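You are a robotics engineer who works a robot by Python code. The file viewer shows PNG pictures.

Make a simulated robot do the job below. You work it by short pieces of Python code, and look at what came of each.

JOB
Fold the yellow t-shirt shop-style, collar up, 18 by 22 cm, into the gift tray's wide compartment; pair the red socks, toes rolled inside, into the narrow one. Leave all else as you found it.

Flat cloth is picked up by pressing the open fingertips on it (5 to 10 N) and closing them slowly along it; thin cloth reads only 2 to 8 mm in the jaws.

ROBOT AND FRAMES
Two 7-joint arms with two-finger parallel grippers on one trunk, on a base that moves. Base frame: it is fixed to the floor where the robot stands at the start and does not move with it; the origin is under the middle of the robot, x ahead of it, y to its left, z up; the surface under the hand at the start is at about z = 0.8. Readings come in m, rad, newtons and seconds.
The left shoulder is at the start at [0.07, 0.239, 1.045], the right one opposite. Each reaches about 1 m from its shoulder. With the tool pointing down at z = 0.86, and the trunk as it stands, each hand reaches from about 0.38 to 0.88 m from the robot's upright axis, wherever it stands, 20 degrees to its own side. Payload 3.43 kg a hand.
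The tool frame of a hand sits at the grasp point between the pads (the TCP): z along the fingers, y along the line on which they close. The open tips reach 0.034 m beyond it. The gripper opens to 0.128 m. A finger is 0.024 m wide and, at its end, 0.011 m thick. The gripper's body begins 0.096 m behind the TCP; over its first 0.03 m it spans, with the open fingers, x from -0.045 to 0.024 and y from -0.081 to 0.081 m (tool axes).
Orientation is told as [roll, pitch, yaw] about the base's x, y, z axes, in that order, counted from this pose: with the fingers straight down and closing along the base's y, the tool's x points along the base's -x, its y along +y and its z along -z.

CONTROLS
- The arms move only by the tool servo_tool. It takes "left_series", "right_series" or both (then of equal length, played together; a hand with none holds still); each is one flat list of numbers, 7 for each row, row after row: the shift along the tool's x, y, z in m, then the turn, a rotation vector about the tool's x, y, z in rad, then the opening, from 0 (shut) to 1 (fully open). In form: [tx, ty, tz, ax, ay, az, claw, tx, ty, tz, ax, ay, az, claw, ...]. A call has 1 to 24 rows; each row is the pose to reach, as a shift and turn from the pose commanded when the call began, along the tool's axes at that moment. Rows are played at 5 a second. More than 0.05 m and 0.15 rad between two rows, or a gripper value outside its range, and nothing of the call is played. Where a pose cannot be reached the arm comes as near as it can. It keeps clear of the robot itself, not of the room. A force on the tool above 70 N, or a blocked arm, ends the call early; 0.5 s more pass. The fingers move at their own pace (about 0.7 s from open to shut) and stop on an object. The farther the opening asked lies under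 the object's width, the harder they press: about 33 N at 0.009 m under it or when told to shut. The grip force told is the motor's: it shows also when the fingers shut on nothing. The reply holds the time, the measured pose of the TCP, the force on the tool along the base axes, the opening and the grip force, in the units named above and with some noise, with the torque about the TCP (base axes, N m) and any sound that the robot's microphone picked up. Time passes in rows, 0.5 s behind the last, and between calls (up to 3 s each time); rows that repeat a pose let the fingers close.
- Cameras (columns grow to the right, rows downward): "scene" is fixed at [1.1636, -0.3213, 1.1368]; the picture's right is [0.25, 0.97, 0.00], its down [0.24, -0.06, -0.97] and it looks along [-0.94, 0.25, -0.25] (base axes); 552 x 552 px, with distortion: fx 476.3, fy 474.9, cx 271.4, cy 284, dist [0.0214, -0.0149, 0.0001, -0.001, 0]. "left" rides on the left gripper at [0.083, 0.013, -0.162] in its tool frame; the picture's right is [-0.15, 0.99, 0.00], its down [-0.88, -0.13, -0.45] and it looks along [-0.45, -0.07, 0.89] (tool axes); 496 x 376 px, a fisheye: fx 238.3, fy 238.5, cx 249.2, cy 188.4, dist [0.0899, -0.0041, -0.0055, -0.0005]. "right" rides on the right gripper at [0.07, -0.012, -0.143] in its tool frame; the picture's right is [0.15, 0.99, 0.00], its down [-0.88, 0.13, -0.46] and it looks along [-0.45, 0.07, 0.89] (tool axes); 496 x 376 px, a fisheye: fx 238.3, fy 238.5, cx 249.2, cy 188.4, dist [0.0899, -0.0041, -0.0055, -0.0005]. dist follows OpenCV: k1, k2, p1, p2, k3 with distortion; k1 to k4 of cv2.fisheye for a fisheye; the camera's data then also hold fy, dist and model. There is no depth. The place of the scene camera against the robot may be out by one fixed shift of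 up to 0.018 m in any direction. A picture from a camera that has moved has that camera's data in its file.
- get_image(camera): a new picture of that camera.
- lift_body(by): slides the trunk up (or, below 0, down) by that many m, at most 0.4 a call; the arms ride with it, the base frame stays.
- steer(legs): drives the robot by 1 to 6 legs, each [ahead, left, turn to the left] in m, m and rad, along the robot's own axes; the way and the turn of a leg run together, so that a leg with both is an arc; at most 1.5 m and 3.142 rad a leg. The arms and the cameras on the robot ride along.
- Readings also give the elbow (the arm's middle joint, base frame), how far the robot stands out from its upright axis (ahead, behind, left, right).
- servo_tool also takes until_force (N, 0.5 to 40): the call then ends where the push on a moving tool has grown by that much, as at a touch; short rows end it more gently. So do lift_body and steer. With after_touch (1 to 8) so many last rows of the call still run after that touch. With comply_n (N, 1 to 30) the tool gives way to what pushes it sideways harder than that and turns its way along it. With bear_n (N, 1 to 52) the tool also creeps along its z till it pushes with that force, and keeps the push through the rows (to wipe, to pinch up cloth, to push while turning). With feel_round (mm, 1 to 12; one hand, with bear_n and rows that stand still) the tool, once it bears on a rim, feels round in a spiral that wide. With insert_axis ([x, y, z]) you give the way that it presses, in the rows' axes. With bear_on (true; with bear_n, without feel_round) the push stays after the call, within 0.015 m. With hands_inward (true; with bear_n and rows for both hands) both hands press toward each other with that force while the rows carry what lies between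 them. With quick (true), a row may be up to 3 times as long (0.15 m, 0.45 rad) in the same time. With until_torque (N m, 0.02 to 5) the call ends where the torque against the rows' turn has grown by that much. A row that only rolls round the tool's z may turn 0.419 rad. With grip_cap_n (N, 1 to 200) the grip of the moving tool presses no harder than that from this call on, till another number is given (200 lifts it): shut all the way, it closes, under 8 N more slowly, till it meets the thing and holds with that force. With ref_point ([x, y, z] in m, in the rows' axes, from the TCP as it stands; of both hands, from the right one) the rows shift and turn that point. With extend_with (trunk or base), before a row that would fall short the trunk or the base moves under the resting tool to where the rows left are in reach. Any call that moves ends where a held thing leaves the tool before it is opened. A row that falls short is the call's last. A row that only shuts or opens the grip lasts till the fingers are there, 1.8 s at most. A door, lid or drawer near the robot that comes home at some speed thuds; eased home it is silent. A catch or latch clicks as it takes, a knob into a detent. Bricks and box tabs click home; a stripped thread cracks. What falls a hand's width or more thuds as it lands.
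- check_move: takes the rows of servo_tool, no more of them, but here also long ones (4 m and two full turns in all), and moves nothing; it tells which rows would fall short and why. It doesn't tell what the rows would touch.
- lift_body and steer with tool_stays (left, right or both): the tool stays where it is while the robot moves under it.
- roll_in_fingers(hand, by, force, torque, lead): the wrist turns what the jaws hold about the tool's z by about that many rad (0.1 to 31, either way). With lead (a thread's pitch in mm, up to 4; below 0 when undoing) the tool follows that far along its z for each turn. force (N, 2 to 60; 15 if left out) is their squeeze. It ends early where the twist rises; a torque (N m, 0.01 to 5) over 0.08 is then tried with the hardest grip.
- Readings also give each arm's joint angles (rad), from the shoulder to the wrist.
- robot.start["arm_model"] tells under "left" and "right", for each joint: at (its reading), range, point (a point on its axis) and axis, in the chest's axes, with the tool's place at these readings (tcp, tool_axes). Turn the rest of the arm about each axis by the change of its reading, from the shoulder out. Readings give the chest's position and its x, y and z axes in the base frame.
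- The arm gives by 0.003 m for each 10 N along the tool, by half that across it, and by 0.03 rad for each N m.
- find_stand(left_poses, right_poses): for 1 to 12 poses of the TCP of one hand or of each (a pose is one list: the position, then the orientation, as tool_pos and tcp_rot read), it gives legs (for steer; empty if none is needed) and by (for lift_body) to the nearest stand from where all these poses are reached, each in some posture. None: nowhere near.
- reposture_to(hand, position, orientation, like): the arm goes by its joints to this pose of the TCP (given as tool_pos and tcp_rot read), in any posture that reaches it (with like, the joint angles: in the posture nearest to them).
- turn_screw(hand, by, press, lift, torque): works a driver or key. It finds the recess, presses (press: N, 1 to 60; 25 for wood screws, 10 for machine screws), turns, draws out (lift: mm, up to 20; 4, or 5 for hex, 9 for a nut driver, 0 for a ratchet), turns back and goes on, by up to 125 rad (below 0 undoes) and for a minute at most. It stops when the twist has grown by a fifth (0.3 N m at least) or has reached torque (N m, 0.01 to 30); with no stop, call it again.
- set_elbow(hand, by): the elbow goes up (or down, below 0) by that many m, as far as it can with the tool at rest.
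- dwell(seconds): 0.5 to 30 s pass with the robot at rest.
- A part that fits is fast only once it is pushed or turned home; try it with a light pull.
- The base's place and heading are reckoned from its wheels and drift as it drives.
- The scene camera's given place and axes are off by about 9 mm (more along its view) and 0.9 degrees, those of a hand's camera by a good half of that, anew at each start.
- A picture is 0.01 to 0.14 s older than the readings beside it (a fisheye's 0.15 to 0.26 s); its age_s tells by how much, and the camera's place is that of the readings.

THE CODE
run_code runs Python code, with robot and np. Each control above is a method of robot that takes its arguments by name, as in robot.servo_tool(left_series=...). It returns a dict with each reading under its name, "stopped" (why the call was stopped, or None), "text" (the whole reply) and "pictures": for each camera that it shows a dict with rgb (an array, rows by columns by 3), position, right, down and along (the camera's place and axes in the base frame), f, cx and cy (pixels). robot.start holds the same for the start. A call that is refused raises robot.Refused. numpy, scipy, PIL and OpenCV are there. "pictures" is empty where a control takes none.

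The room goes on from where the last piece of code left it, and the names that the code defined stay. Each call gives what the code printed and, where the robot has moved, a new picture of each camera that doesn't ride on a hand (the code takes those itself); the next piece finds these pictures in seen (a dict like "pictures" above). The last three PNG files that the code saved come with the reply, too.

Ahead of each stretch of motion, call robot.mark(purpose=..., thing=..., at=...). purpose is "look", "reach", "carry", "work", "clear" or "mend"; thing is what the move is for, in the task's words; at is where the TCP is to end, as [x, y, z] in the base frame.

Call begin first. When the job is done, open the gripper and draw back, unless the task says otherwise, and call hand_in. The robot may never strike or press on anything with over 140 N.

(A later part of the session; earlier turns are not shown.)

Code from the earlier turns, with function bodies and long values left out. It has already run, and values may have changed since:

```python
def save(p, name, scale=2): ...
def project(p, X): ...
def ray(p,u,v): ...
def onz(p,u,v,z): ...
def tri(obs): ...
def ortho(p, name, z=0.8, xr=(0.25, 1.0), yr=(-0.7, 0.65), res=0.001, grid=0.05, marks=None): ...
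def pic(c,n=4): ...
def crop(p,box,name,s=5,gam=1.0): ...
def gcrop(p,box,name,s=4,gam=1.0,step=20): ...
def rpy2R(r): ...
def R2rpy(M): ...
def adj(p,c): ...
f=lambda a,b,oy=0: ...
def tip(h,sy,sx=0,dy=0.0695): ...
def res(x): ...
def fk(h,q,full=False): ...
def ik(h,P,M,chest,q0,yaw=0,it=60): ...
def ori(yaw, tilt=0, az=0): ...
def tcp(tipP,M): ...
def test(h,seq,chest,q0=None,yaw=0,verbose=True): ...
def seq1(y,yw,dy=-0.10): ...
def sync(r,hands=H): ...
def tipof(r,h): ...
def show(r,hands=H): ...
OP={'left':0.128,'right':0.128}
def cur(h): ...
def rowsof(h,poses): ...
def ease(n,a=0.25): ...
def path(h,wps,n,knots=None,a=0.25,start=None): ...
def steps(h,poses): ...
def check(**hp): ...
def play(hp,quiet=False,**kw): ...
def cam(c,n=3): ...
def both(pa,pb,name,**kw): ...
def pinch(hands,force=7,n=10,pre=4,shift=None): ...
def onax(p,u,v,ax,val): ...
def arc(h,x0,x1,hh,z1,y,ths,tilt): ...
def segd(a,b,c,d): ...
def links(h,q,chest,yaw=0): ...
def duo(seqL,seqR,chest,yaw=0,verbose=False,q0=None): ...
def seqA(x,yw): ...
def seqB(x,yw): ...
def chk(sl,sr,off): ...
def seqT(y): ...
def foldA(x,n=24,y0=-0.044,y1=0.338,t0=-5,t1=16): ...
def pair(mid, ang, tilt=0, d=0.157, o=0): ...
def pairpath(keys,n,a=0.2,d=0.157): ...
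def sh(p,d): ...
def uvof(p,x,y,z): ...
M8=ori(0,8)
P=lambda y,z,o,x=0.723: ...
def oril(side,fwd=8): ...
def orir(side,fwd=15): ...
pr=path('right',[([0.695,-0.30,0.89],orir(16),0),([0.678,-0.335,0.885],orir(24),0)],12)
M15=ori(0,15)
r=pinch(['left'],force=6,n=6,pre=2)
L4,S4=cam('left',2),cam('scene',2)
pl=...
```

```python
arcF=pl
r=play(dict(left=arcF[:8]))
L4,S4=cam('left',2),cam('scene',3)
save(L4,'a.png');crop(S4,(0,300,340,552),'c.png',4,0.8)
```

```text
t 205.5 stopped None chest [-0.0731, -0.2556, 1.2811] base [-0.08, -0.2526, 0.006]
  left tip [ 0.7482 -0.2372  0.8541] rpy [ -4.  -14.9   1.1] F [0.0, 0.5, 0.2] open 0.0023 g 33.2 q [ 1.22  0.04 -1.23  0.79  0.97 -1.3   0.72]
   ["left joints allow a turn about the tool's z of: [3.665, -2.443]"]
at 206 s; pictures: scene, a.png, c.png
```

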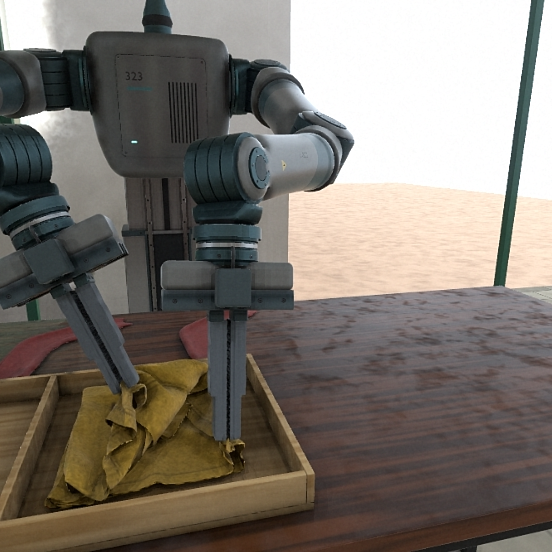

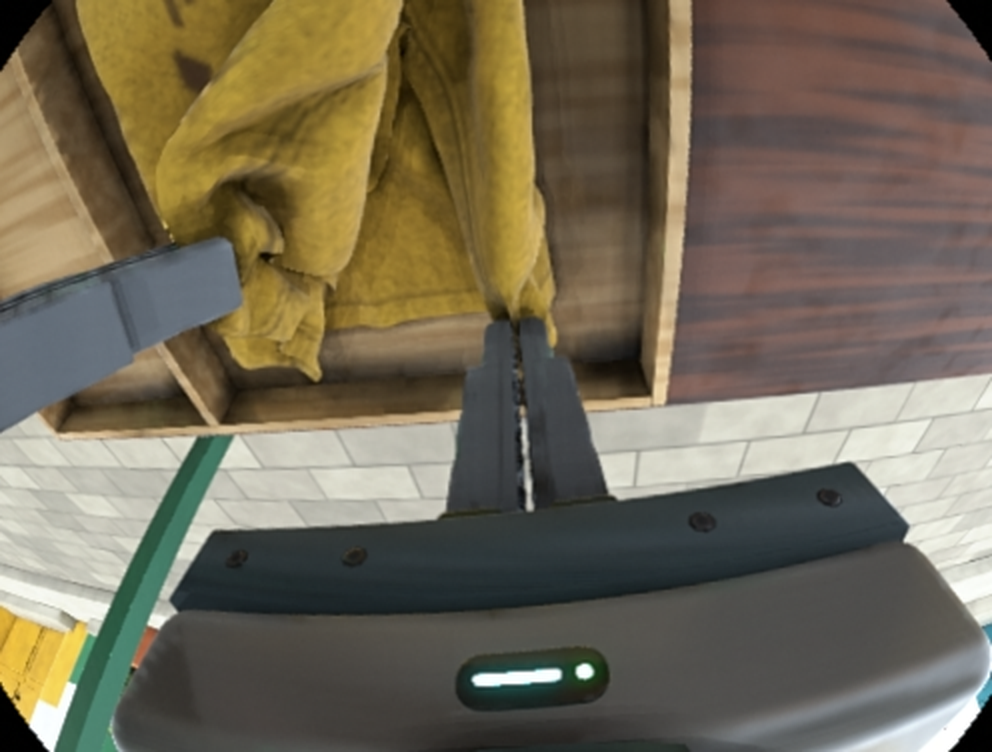

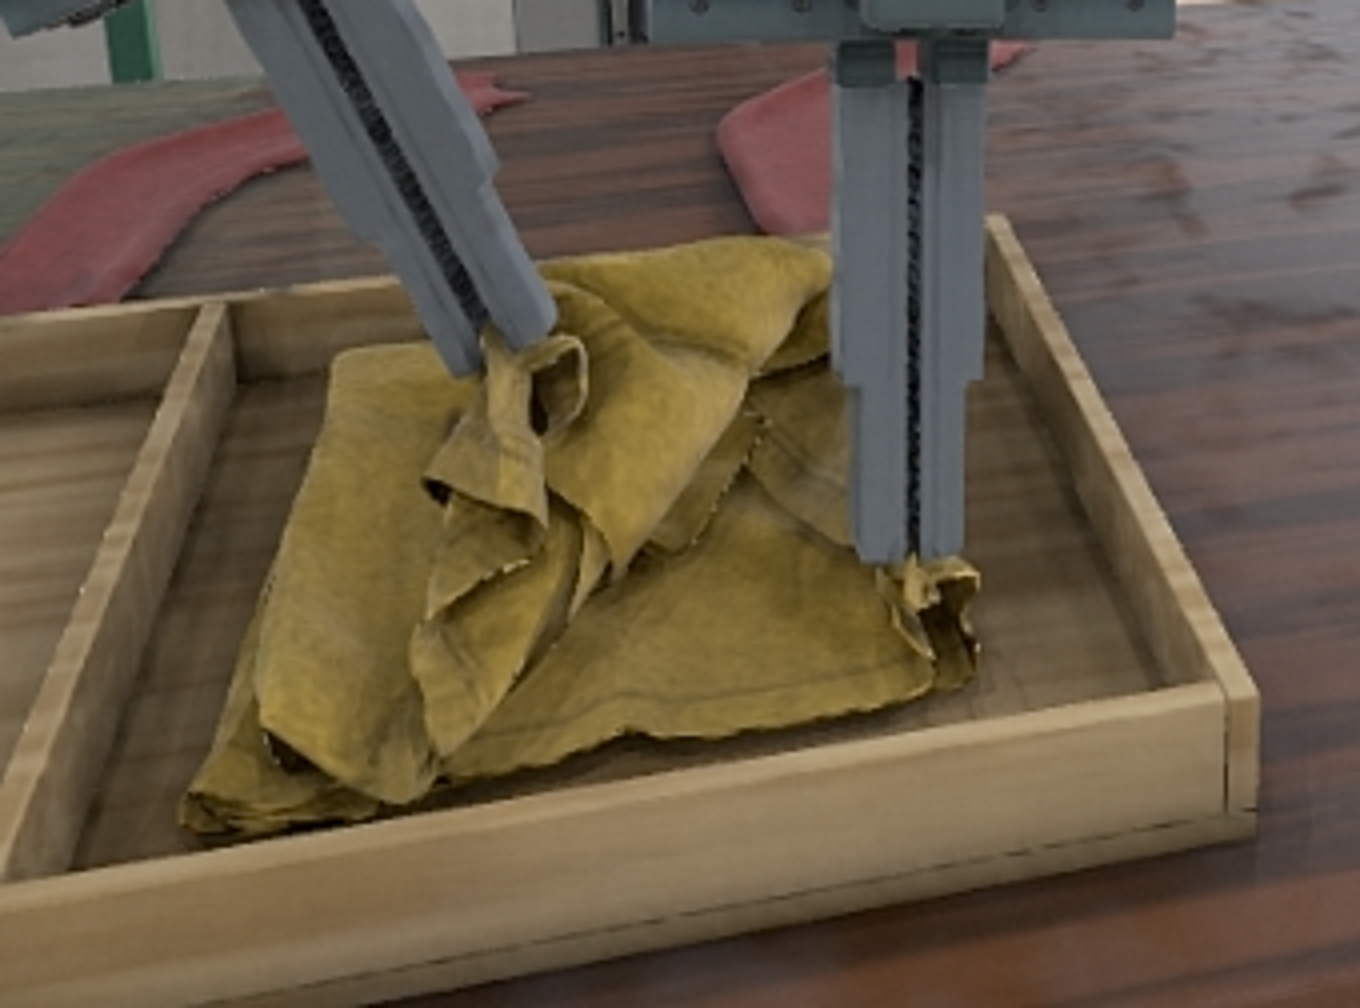

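```python
pl=path('left',[([0.749,-0.262,0.848],oril(5,15),0),([0.749,-0.275,0.835],oril(5,15),0),([0.749,-0.277,0.826],oril(5,15),0)],7,a=0.15)
check(left=pl)
r=play(dict(left=pl))
L4,S4=cam('left',3),cam('scene',3)
save(L4,'a.png');crop(S4,(0,300,340,552),'c.png',4,0.8)
ortho(L4,'b.png',z=0.818,xr=(0.58,0.82),yr=(-0.36,-0.14),res=0.0003,grid=0.02)
```

```text
left steps (0.009, 0.007)
every row is in reach
t 207.4 stopped None chest [-0.0732, -0.2557, 1.2811] base [-0.08, -0.2526, 0.006]
  left tip [ 0.749  -0.2771  0.8238] rpy [ -4.9 -15.    1.3] F [0.4, 0.1, 0.3] open 0.0023 g 33.0 q [ 1.2  -0.08 -1.22  0.6   0.96 -1.21  0.67]
   ["left joints allow a turn about the tool's z of: [3.665, -2.443]"]
at 207 s; pictures: scene, a.png, c.png, b.png
```

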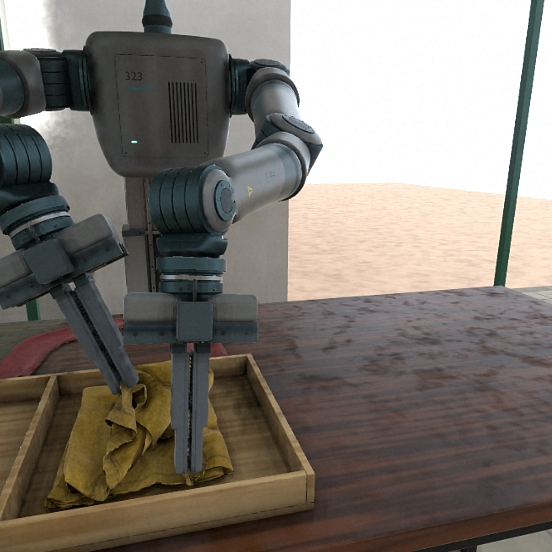

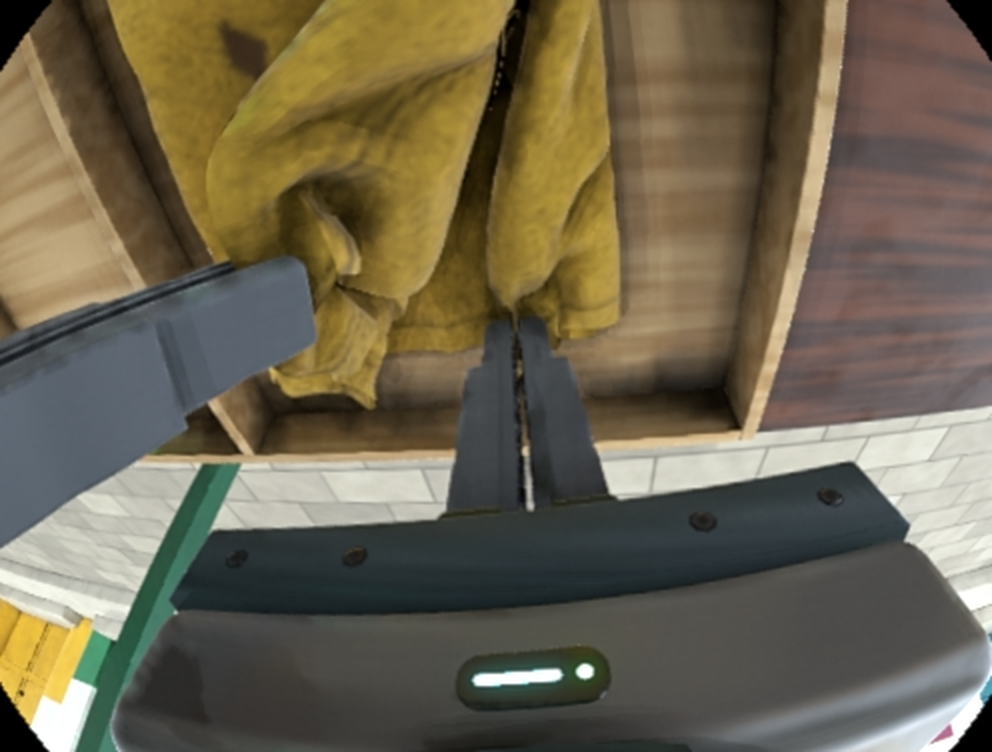

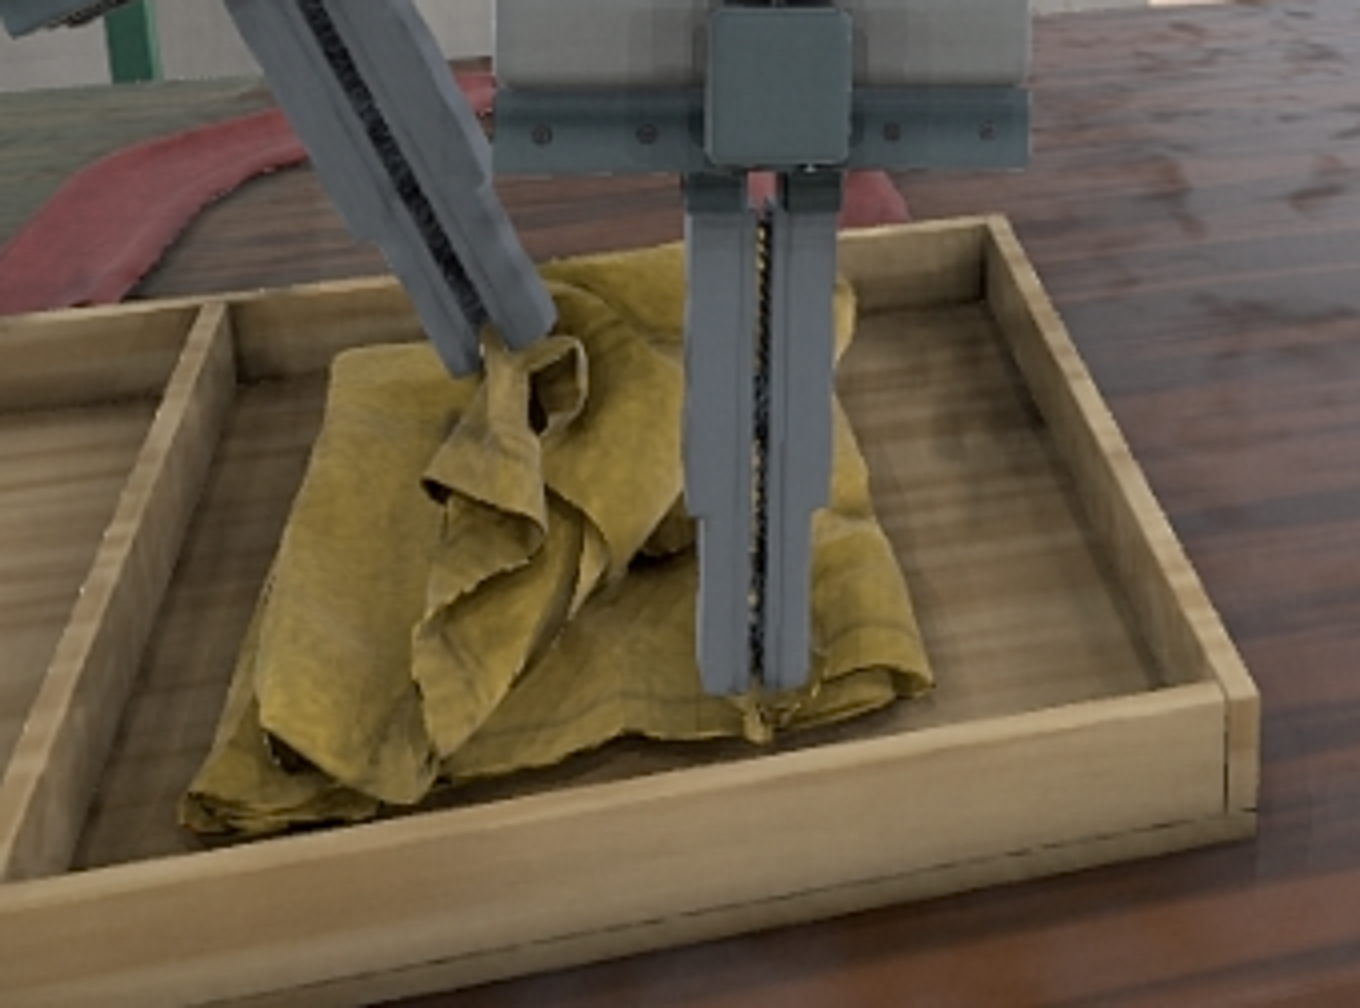

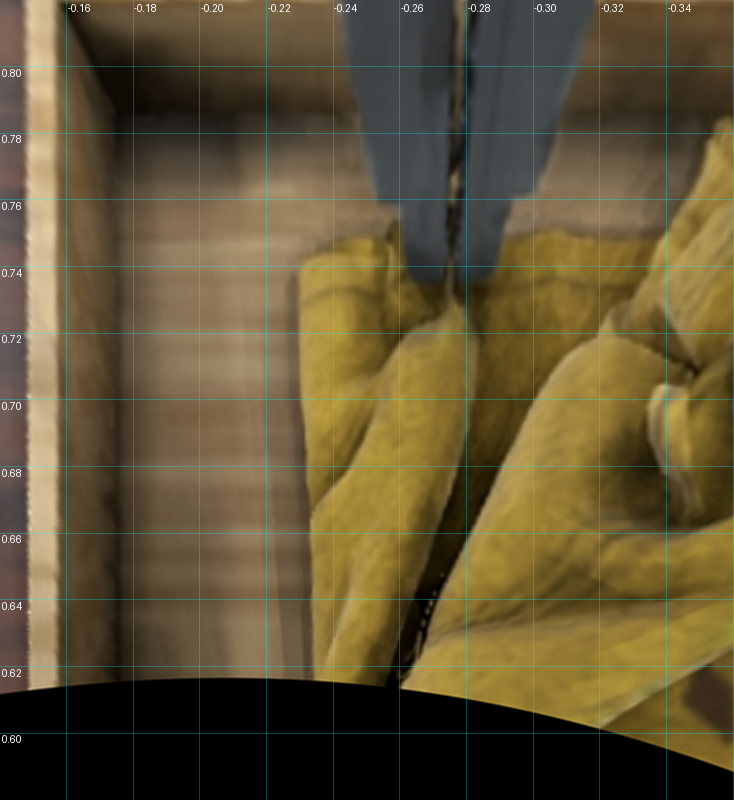

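```python
T,M,o=cur('left')
pl=[(T+[0,-0.002,0],M,0.008),(T+[0,-0.005,0],M,0.014),(T+[0,-0.009,0.002],M,0.014),(T+[0,-0.011,0.012],M,0.014),(T+[-0.002,-0.008,0.03],M,0.014)]
pl+=path('left',[([0.735,-0.22,0.885],oril(10,13),0.02),([0.70,-0.04,0.91],oril(12,10),0.03)],11,start=pl[-1])
check(left=pl)
r=play(dict(left=pl))
L4,S4=cam('left',3),cam('scene',3)
save(L4,'a.png');crop(S4,(0,300,340,552),'c.png',4,0.8)
```

```text
left steps (0.0289, 0.036)
every row is in reach
t 211.9 stopped None chest [-0.0734, -0.2543, 1.2801] base [-0.08, -0.2526, 0.006]
  left tip [ 0.6991 -0.0396  0.9068] rpy [-12.3  -9.5   2.1] F [0.3, -0.1, 0.2] open 0.0293 g 0.0 q [ 1.16  0.51 -1.06  1.21  1.21 -1.44  0.59]
   ["left joints allow a turn about the tool's z of: [3.491, -3.491]"]
at 212 s; pictures: scene, a.png, c.png
```

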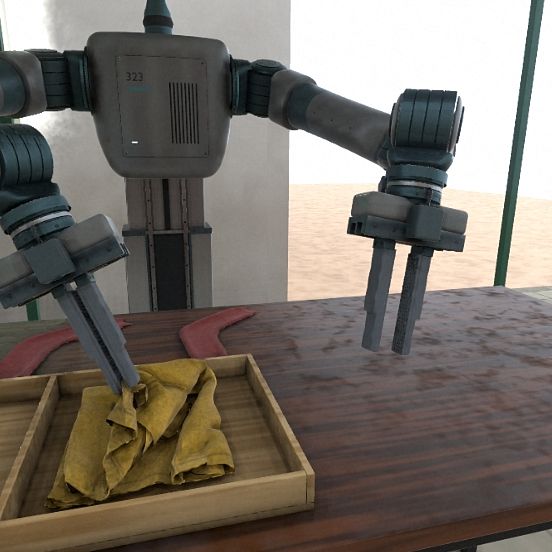

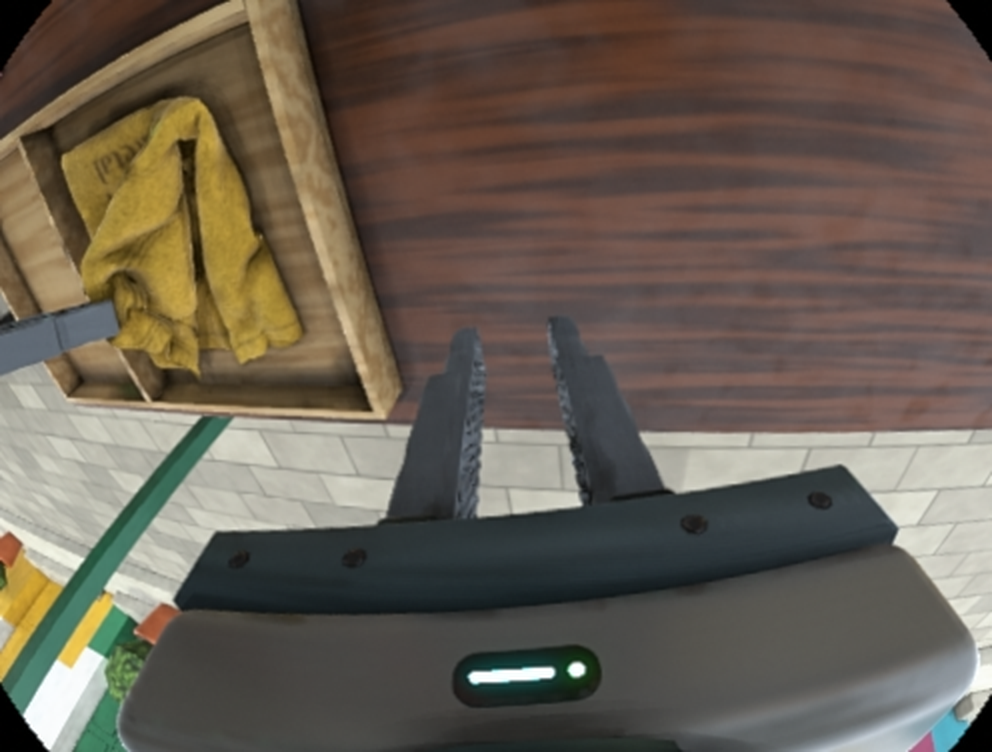

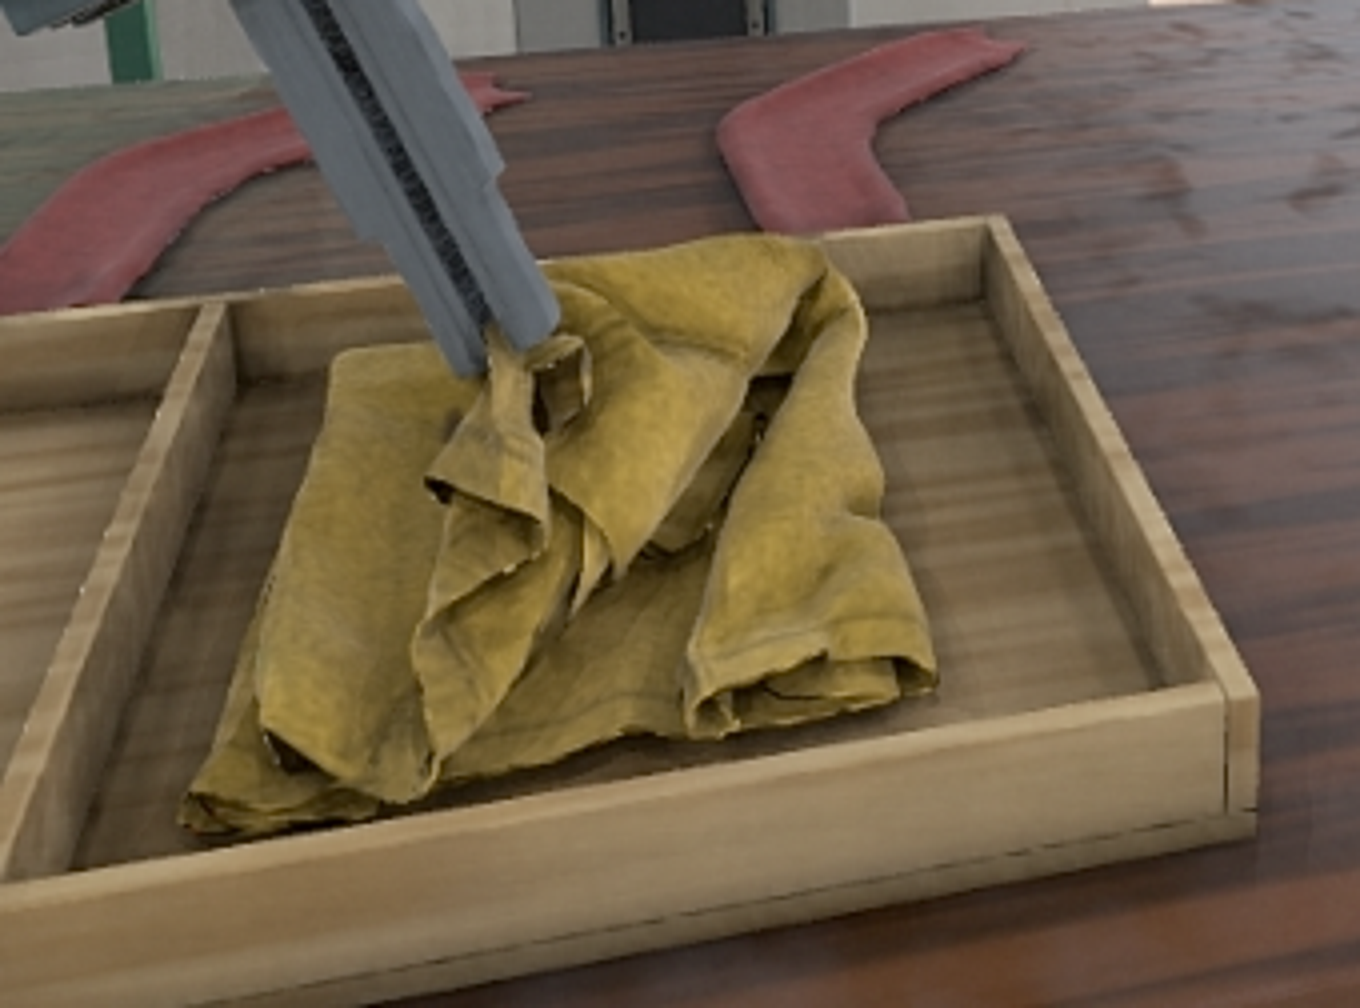

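```python
pr=path('right',[([0.695,-0.30,0.895],orir(16),0),([0.718,-0.262,0.885],orir(7),0),([0.735,-0.243,0.855],orir(-2,17),0),([0.740,-0.239,0.836],orir(-6,18),0)],15,a=0.2)
check(right=pr)
robot.mark(purpose='mend',thing='yellow t-shirt',at=[0.73,-0.236,0.868])
r=play(dict(right=pr))
L4,R4,S4=cam('left',3),cam('right',3),cam('scene',3)
save(L4,'a.png');crop(S4,(0,300,340,552),'c.png',4,0.8)
both(L4,R4,'b.png',z=0.83,xr=(0.5,0.85),yr=(-0.47,-0.12),res=0.0005,grid=0.02)
```

```text
right steps (0.014, 0.041)
every row is in reach
t 216.2 stopped None chest [-0.0732, -0.2529, 1.28] base [-0.08, -0.2526, 0.006]
  right tip [ 0.7398 -0.2382  0.8359] rpy [ -6.3 -17.9   1.8] F [-2.5, 0.8, -4.2] open 0.004 g 33.4 q [ 1.36 -0.08 -1.76  0.71 -1.9   1.17 -2.23]
   ["right joints allow a turn about the tool's z of: [5.411, -0.698]"]
at 216 s; pictures: scene, a.png, c.png, b.png
```

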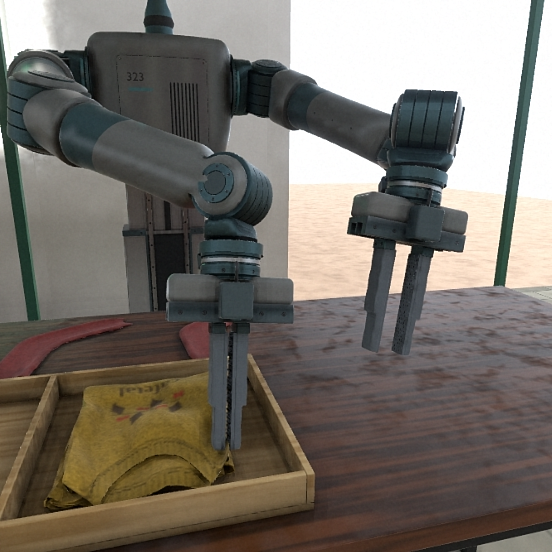

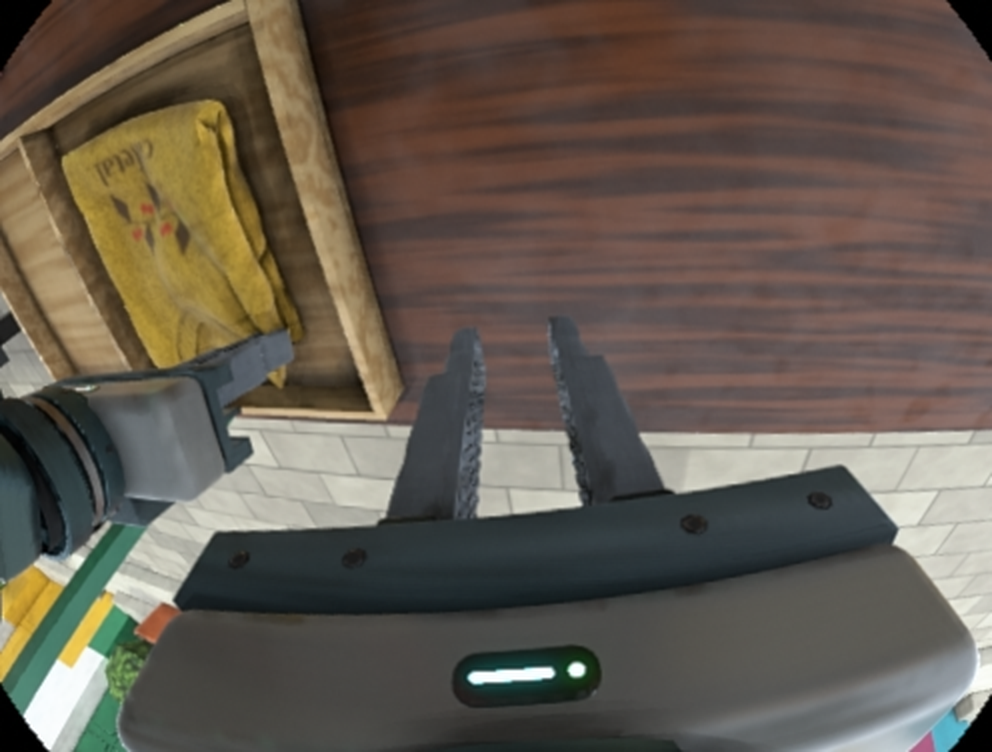

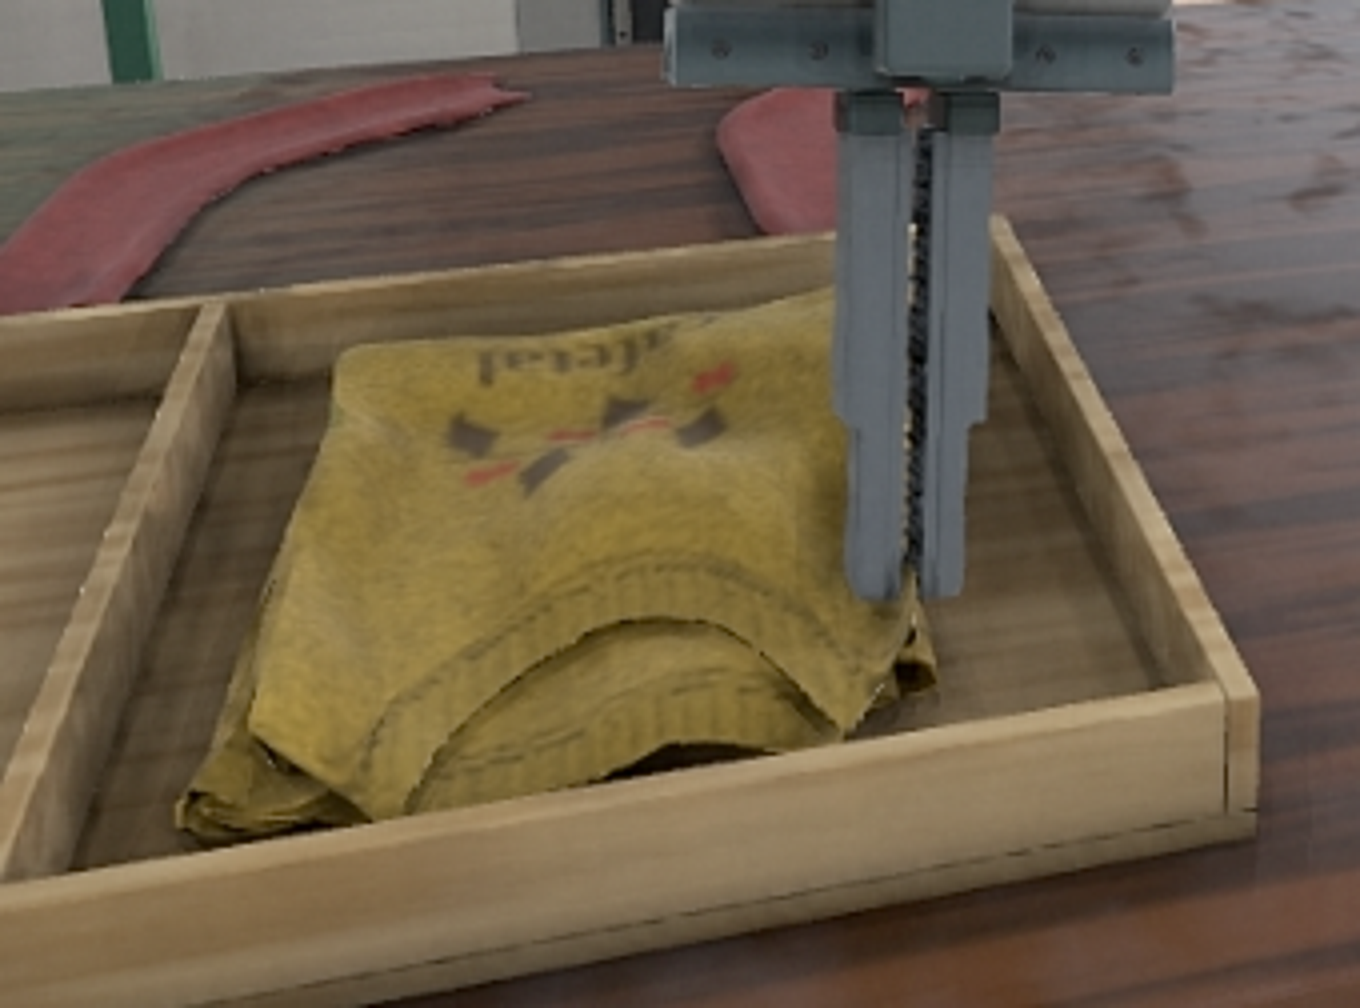

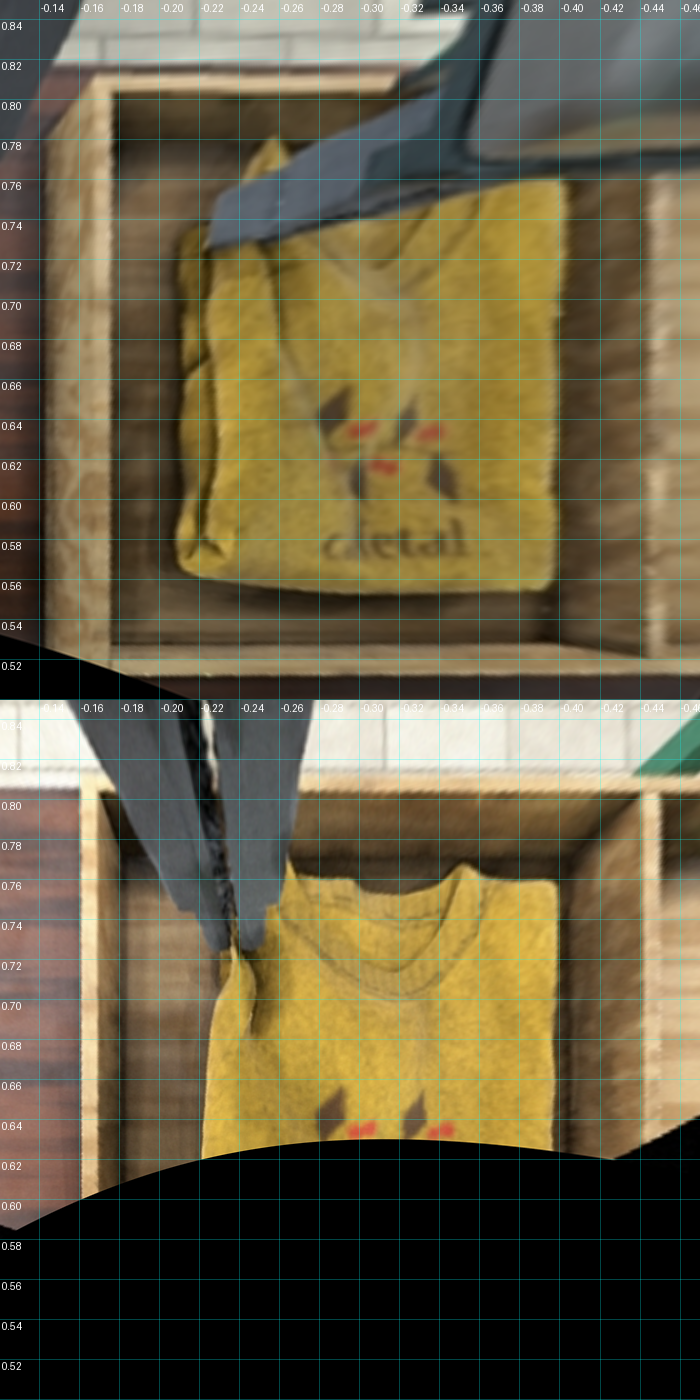

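```python
T,M,o=cur('right')
pr=[(T+[0,0.004,0],M,0.012),(T+[0,0.009,0.001],M,0.02),(T+[0,0.013,0.003],M,0.02),(T+[0,0.018,0.008],M,0.02),(T+[-0.002,0.02,0.02],M,0.02),(T+[-0.004,0.015,0.04],M,0.02)]
ORt=0.06; yr=-0.4235-0.005-ORt/2+0.005   # inner finger centred on y=-0.4185
pr+=path('right',[([0.735,-0.30,0.895],orir(0,15),0.04),([0.74,-0.42,0.885],ori(0,13),ORt),([0.742,-0.452,0.862],ori(0,13),ORt)],13,start=pr[-1])
check(right=pr)
r=play(dict(right=pr))
L4,R4,S4=cam('left',3),cam('right',4),cam('scene',4)
save(R4,'a.png');crop(S4,(0,300,340,552),'c.png',4,0.8)
both(L4,R4,'b.png',z=0.826,xr=(0.5,0.85),yr=(-0.47,-0.12),res=0.0005,grid=0.02)
```

```text
right steps (0.0232, 0.033)
every row is in reach
t 221.3 stopped None chest [-0.0731, -0.2541, 1.2801] base [-0.08, -0.2526, 0.006]
  right tip [ 0.7421 -0.4514  0.8621] rpy [  0.2 -13.1   0.1] F [-2.4, 0.9, -3.9] open 0.0599 g 0.1 q [ 1.4   0.39 -1.68  1.02 -1.76  1.15 -2.45]
   ["right joints allow a turn about the tool's z of: [5.585, -0.524]"]
at 221 s; pictures: scene, a.png, c.png, b.png
```

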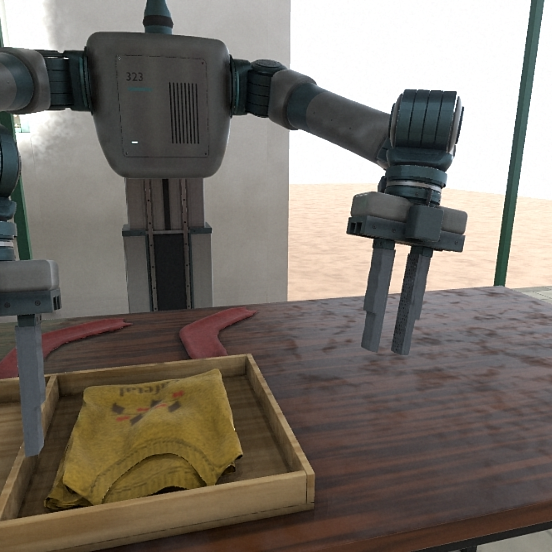

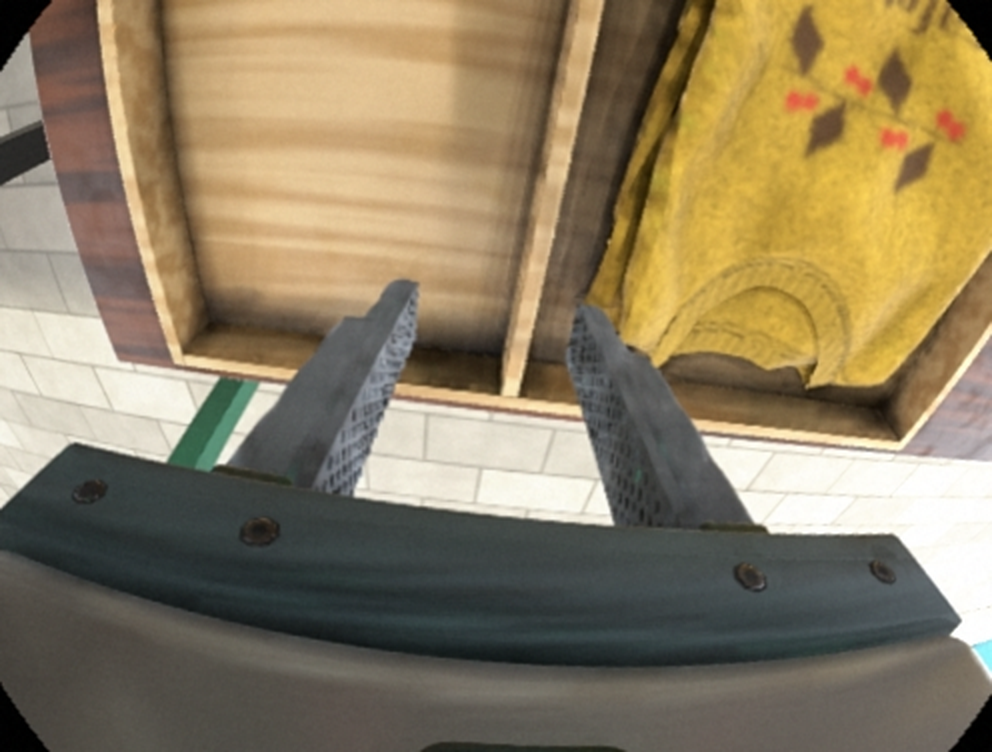

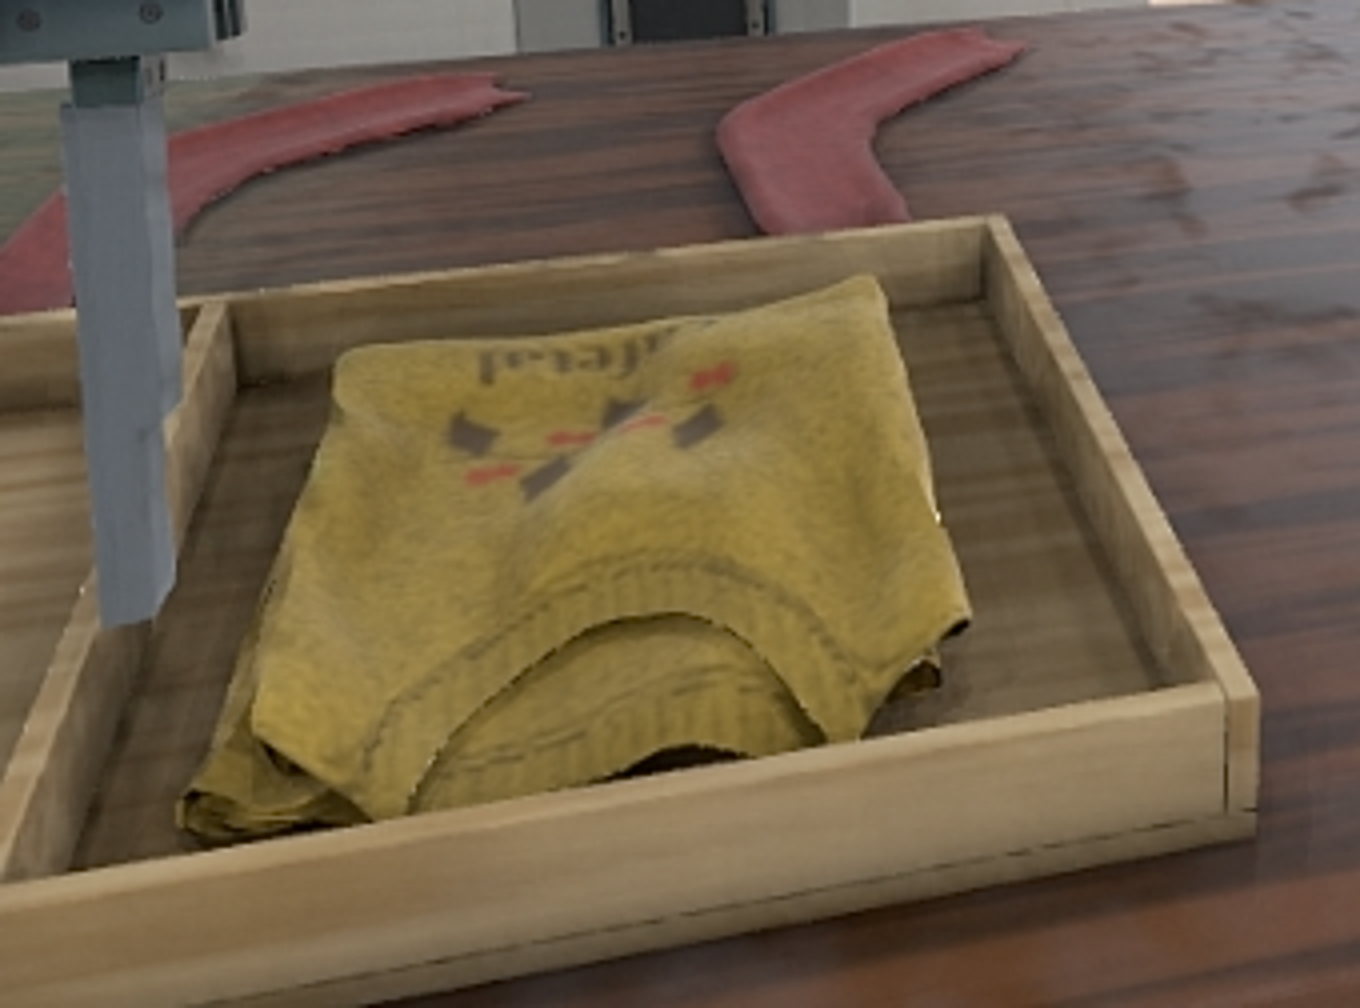

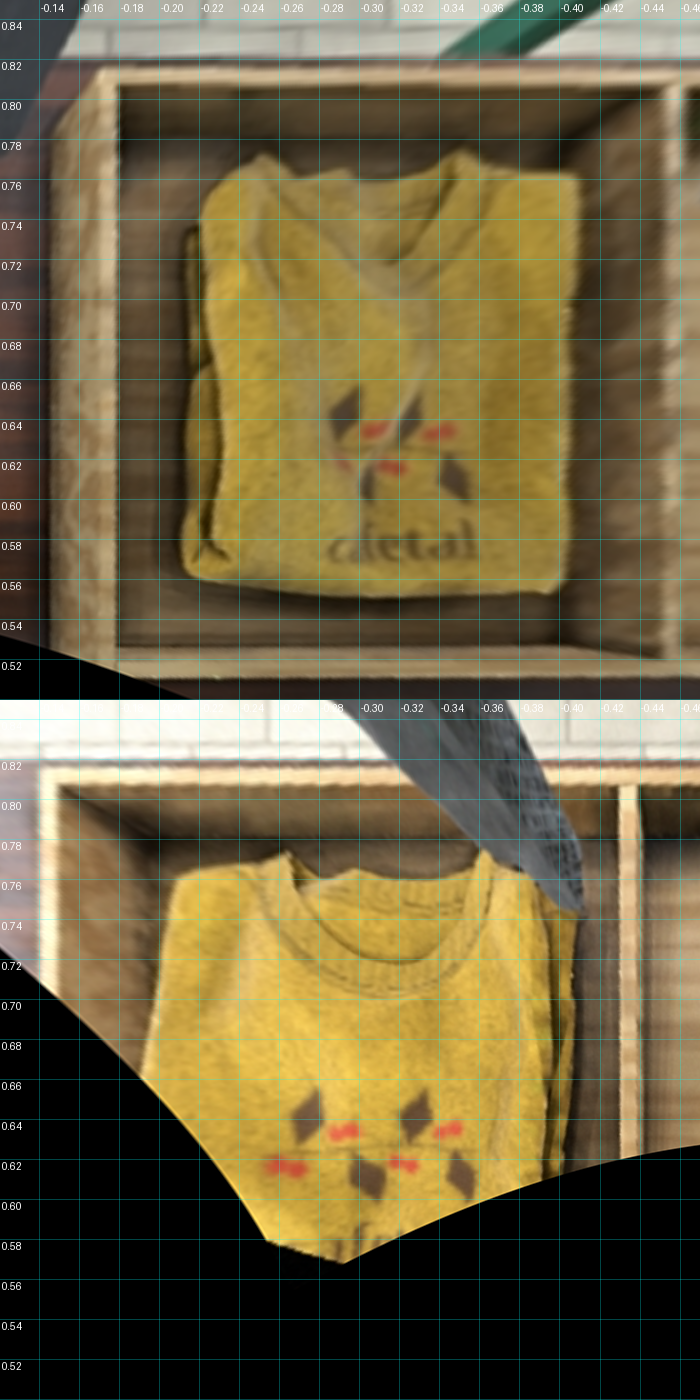

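```python
M13=ori(0,13)
pr=path('right',[([0.743,-0.4545,0.845],M13,ORt),([0.744,-0.4545,0.8145],M13,ORt)],7)
r=play(dict(right=pr),until_force=5)
if not r['stopped']:
    pr=path('right',[([0.744,-0.4255,0.8145],M13,ORt)],6)
    pr+=path('right',[([0.744,-0.441,0.819],M13,ORt),([0.742,-0.448,0.85],M13,ORt),([0.72,-0.44,0.90],M13,ORt)],9,start=pr[-1])
    r=play(dict(right=pr))
L4,R4,S4=cam('left',4),cam('right',4),cam('scene',4)
save(R4,'a.png');crop(S4,(0,300,340,552),'c.png',4,0.8)
both(L4,R4,'b.png',z=0.826,xr=(0.5,0.85),yr=(-0.47,-0.12),res=0.0005,grid=0.02)
```

```text
t 223.7 stopped None chest [-0.0731, -0.2541, 1.2801] base [-0.08, -0.2526, 0.006]
  right tip [ 0.7442 -0.4537  0.8149] rpy [  0.2 -13.1   0.1] F [-0.3, 0.2, 0.2] open 0.0599 g 0.0 q [ 1.34  0.35 -1.69  0.92 -1.78  1.09 -2.49]
   ["right joints allow a turn about the tool's z of: [5.585, -0.349]"]
t 227.1 stopped None chest [-0.0733, -0.2541, 1.2801] base [-0.08, -0.2526, 0.006]
  right tip [ 0.72   -0.4391  0.9001] rpy [  0.2 -13.2   0.1] F [0.2, -0.3, 0.4] open 0.0599 g 0.1 q [ 1.46  0.44 -1.68  1.18 -1.78  1.22 -2.34]
   ["right joints allow a turn about the tool's z of: [5.76, -0.524]"]
at 227 s; pictures: scene, a.png, c.png, b.png
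```

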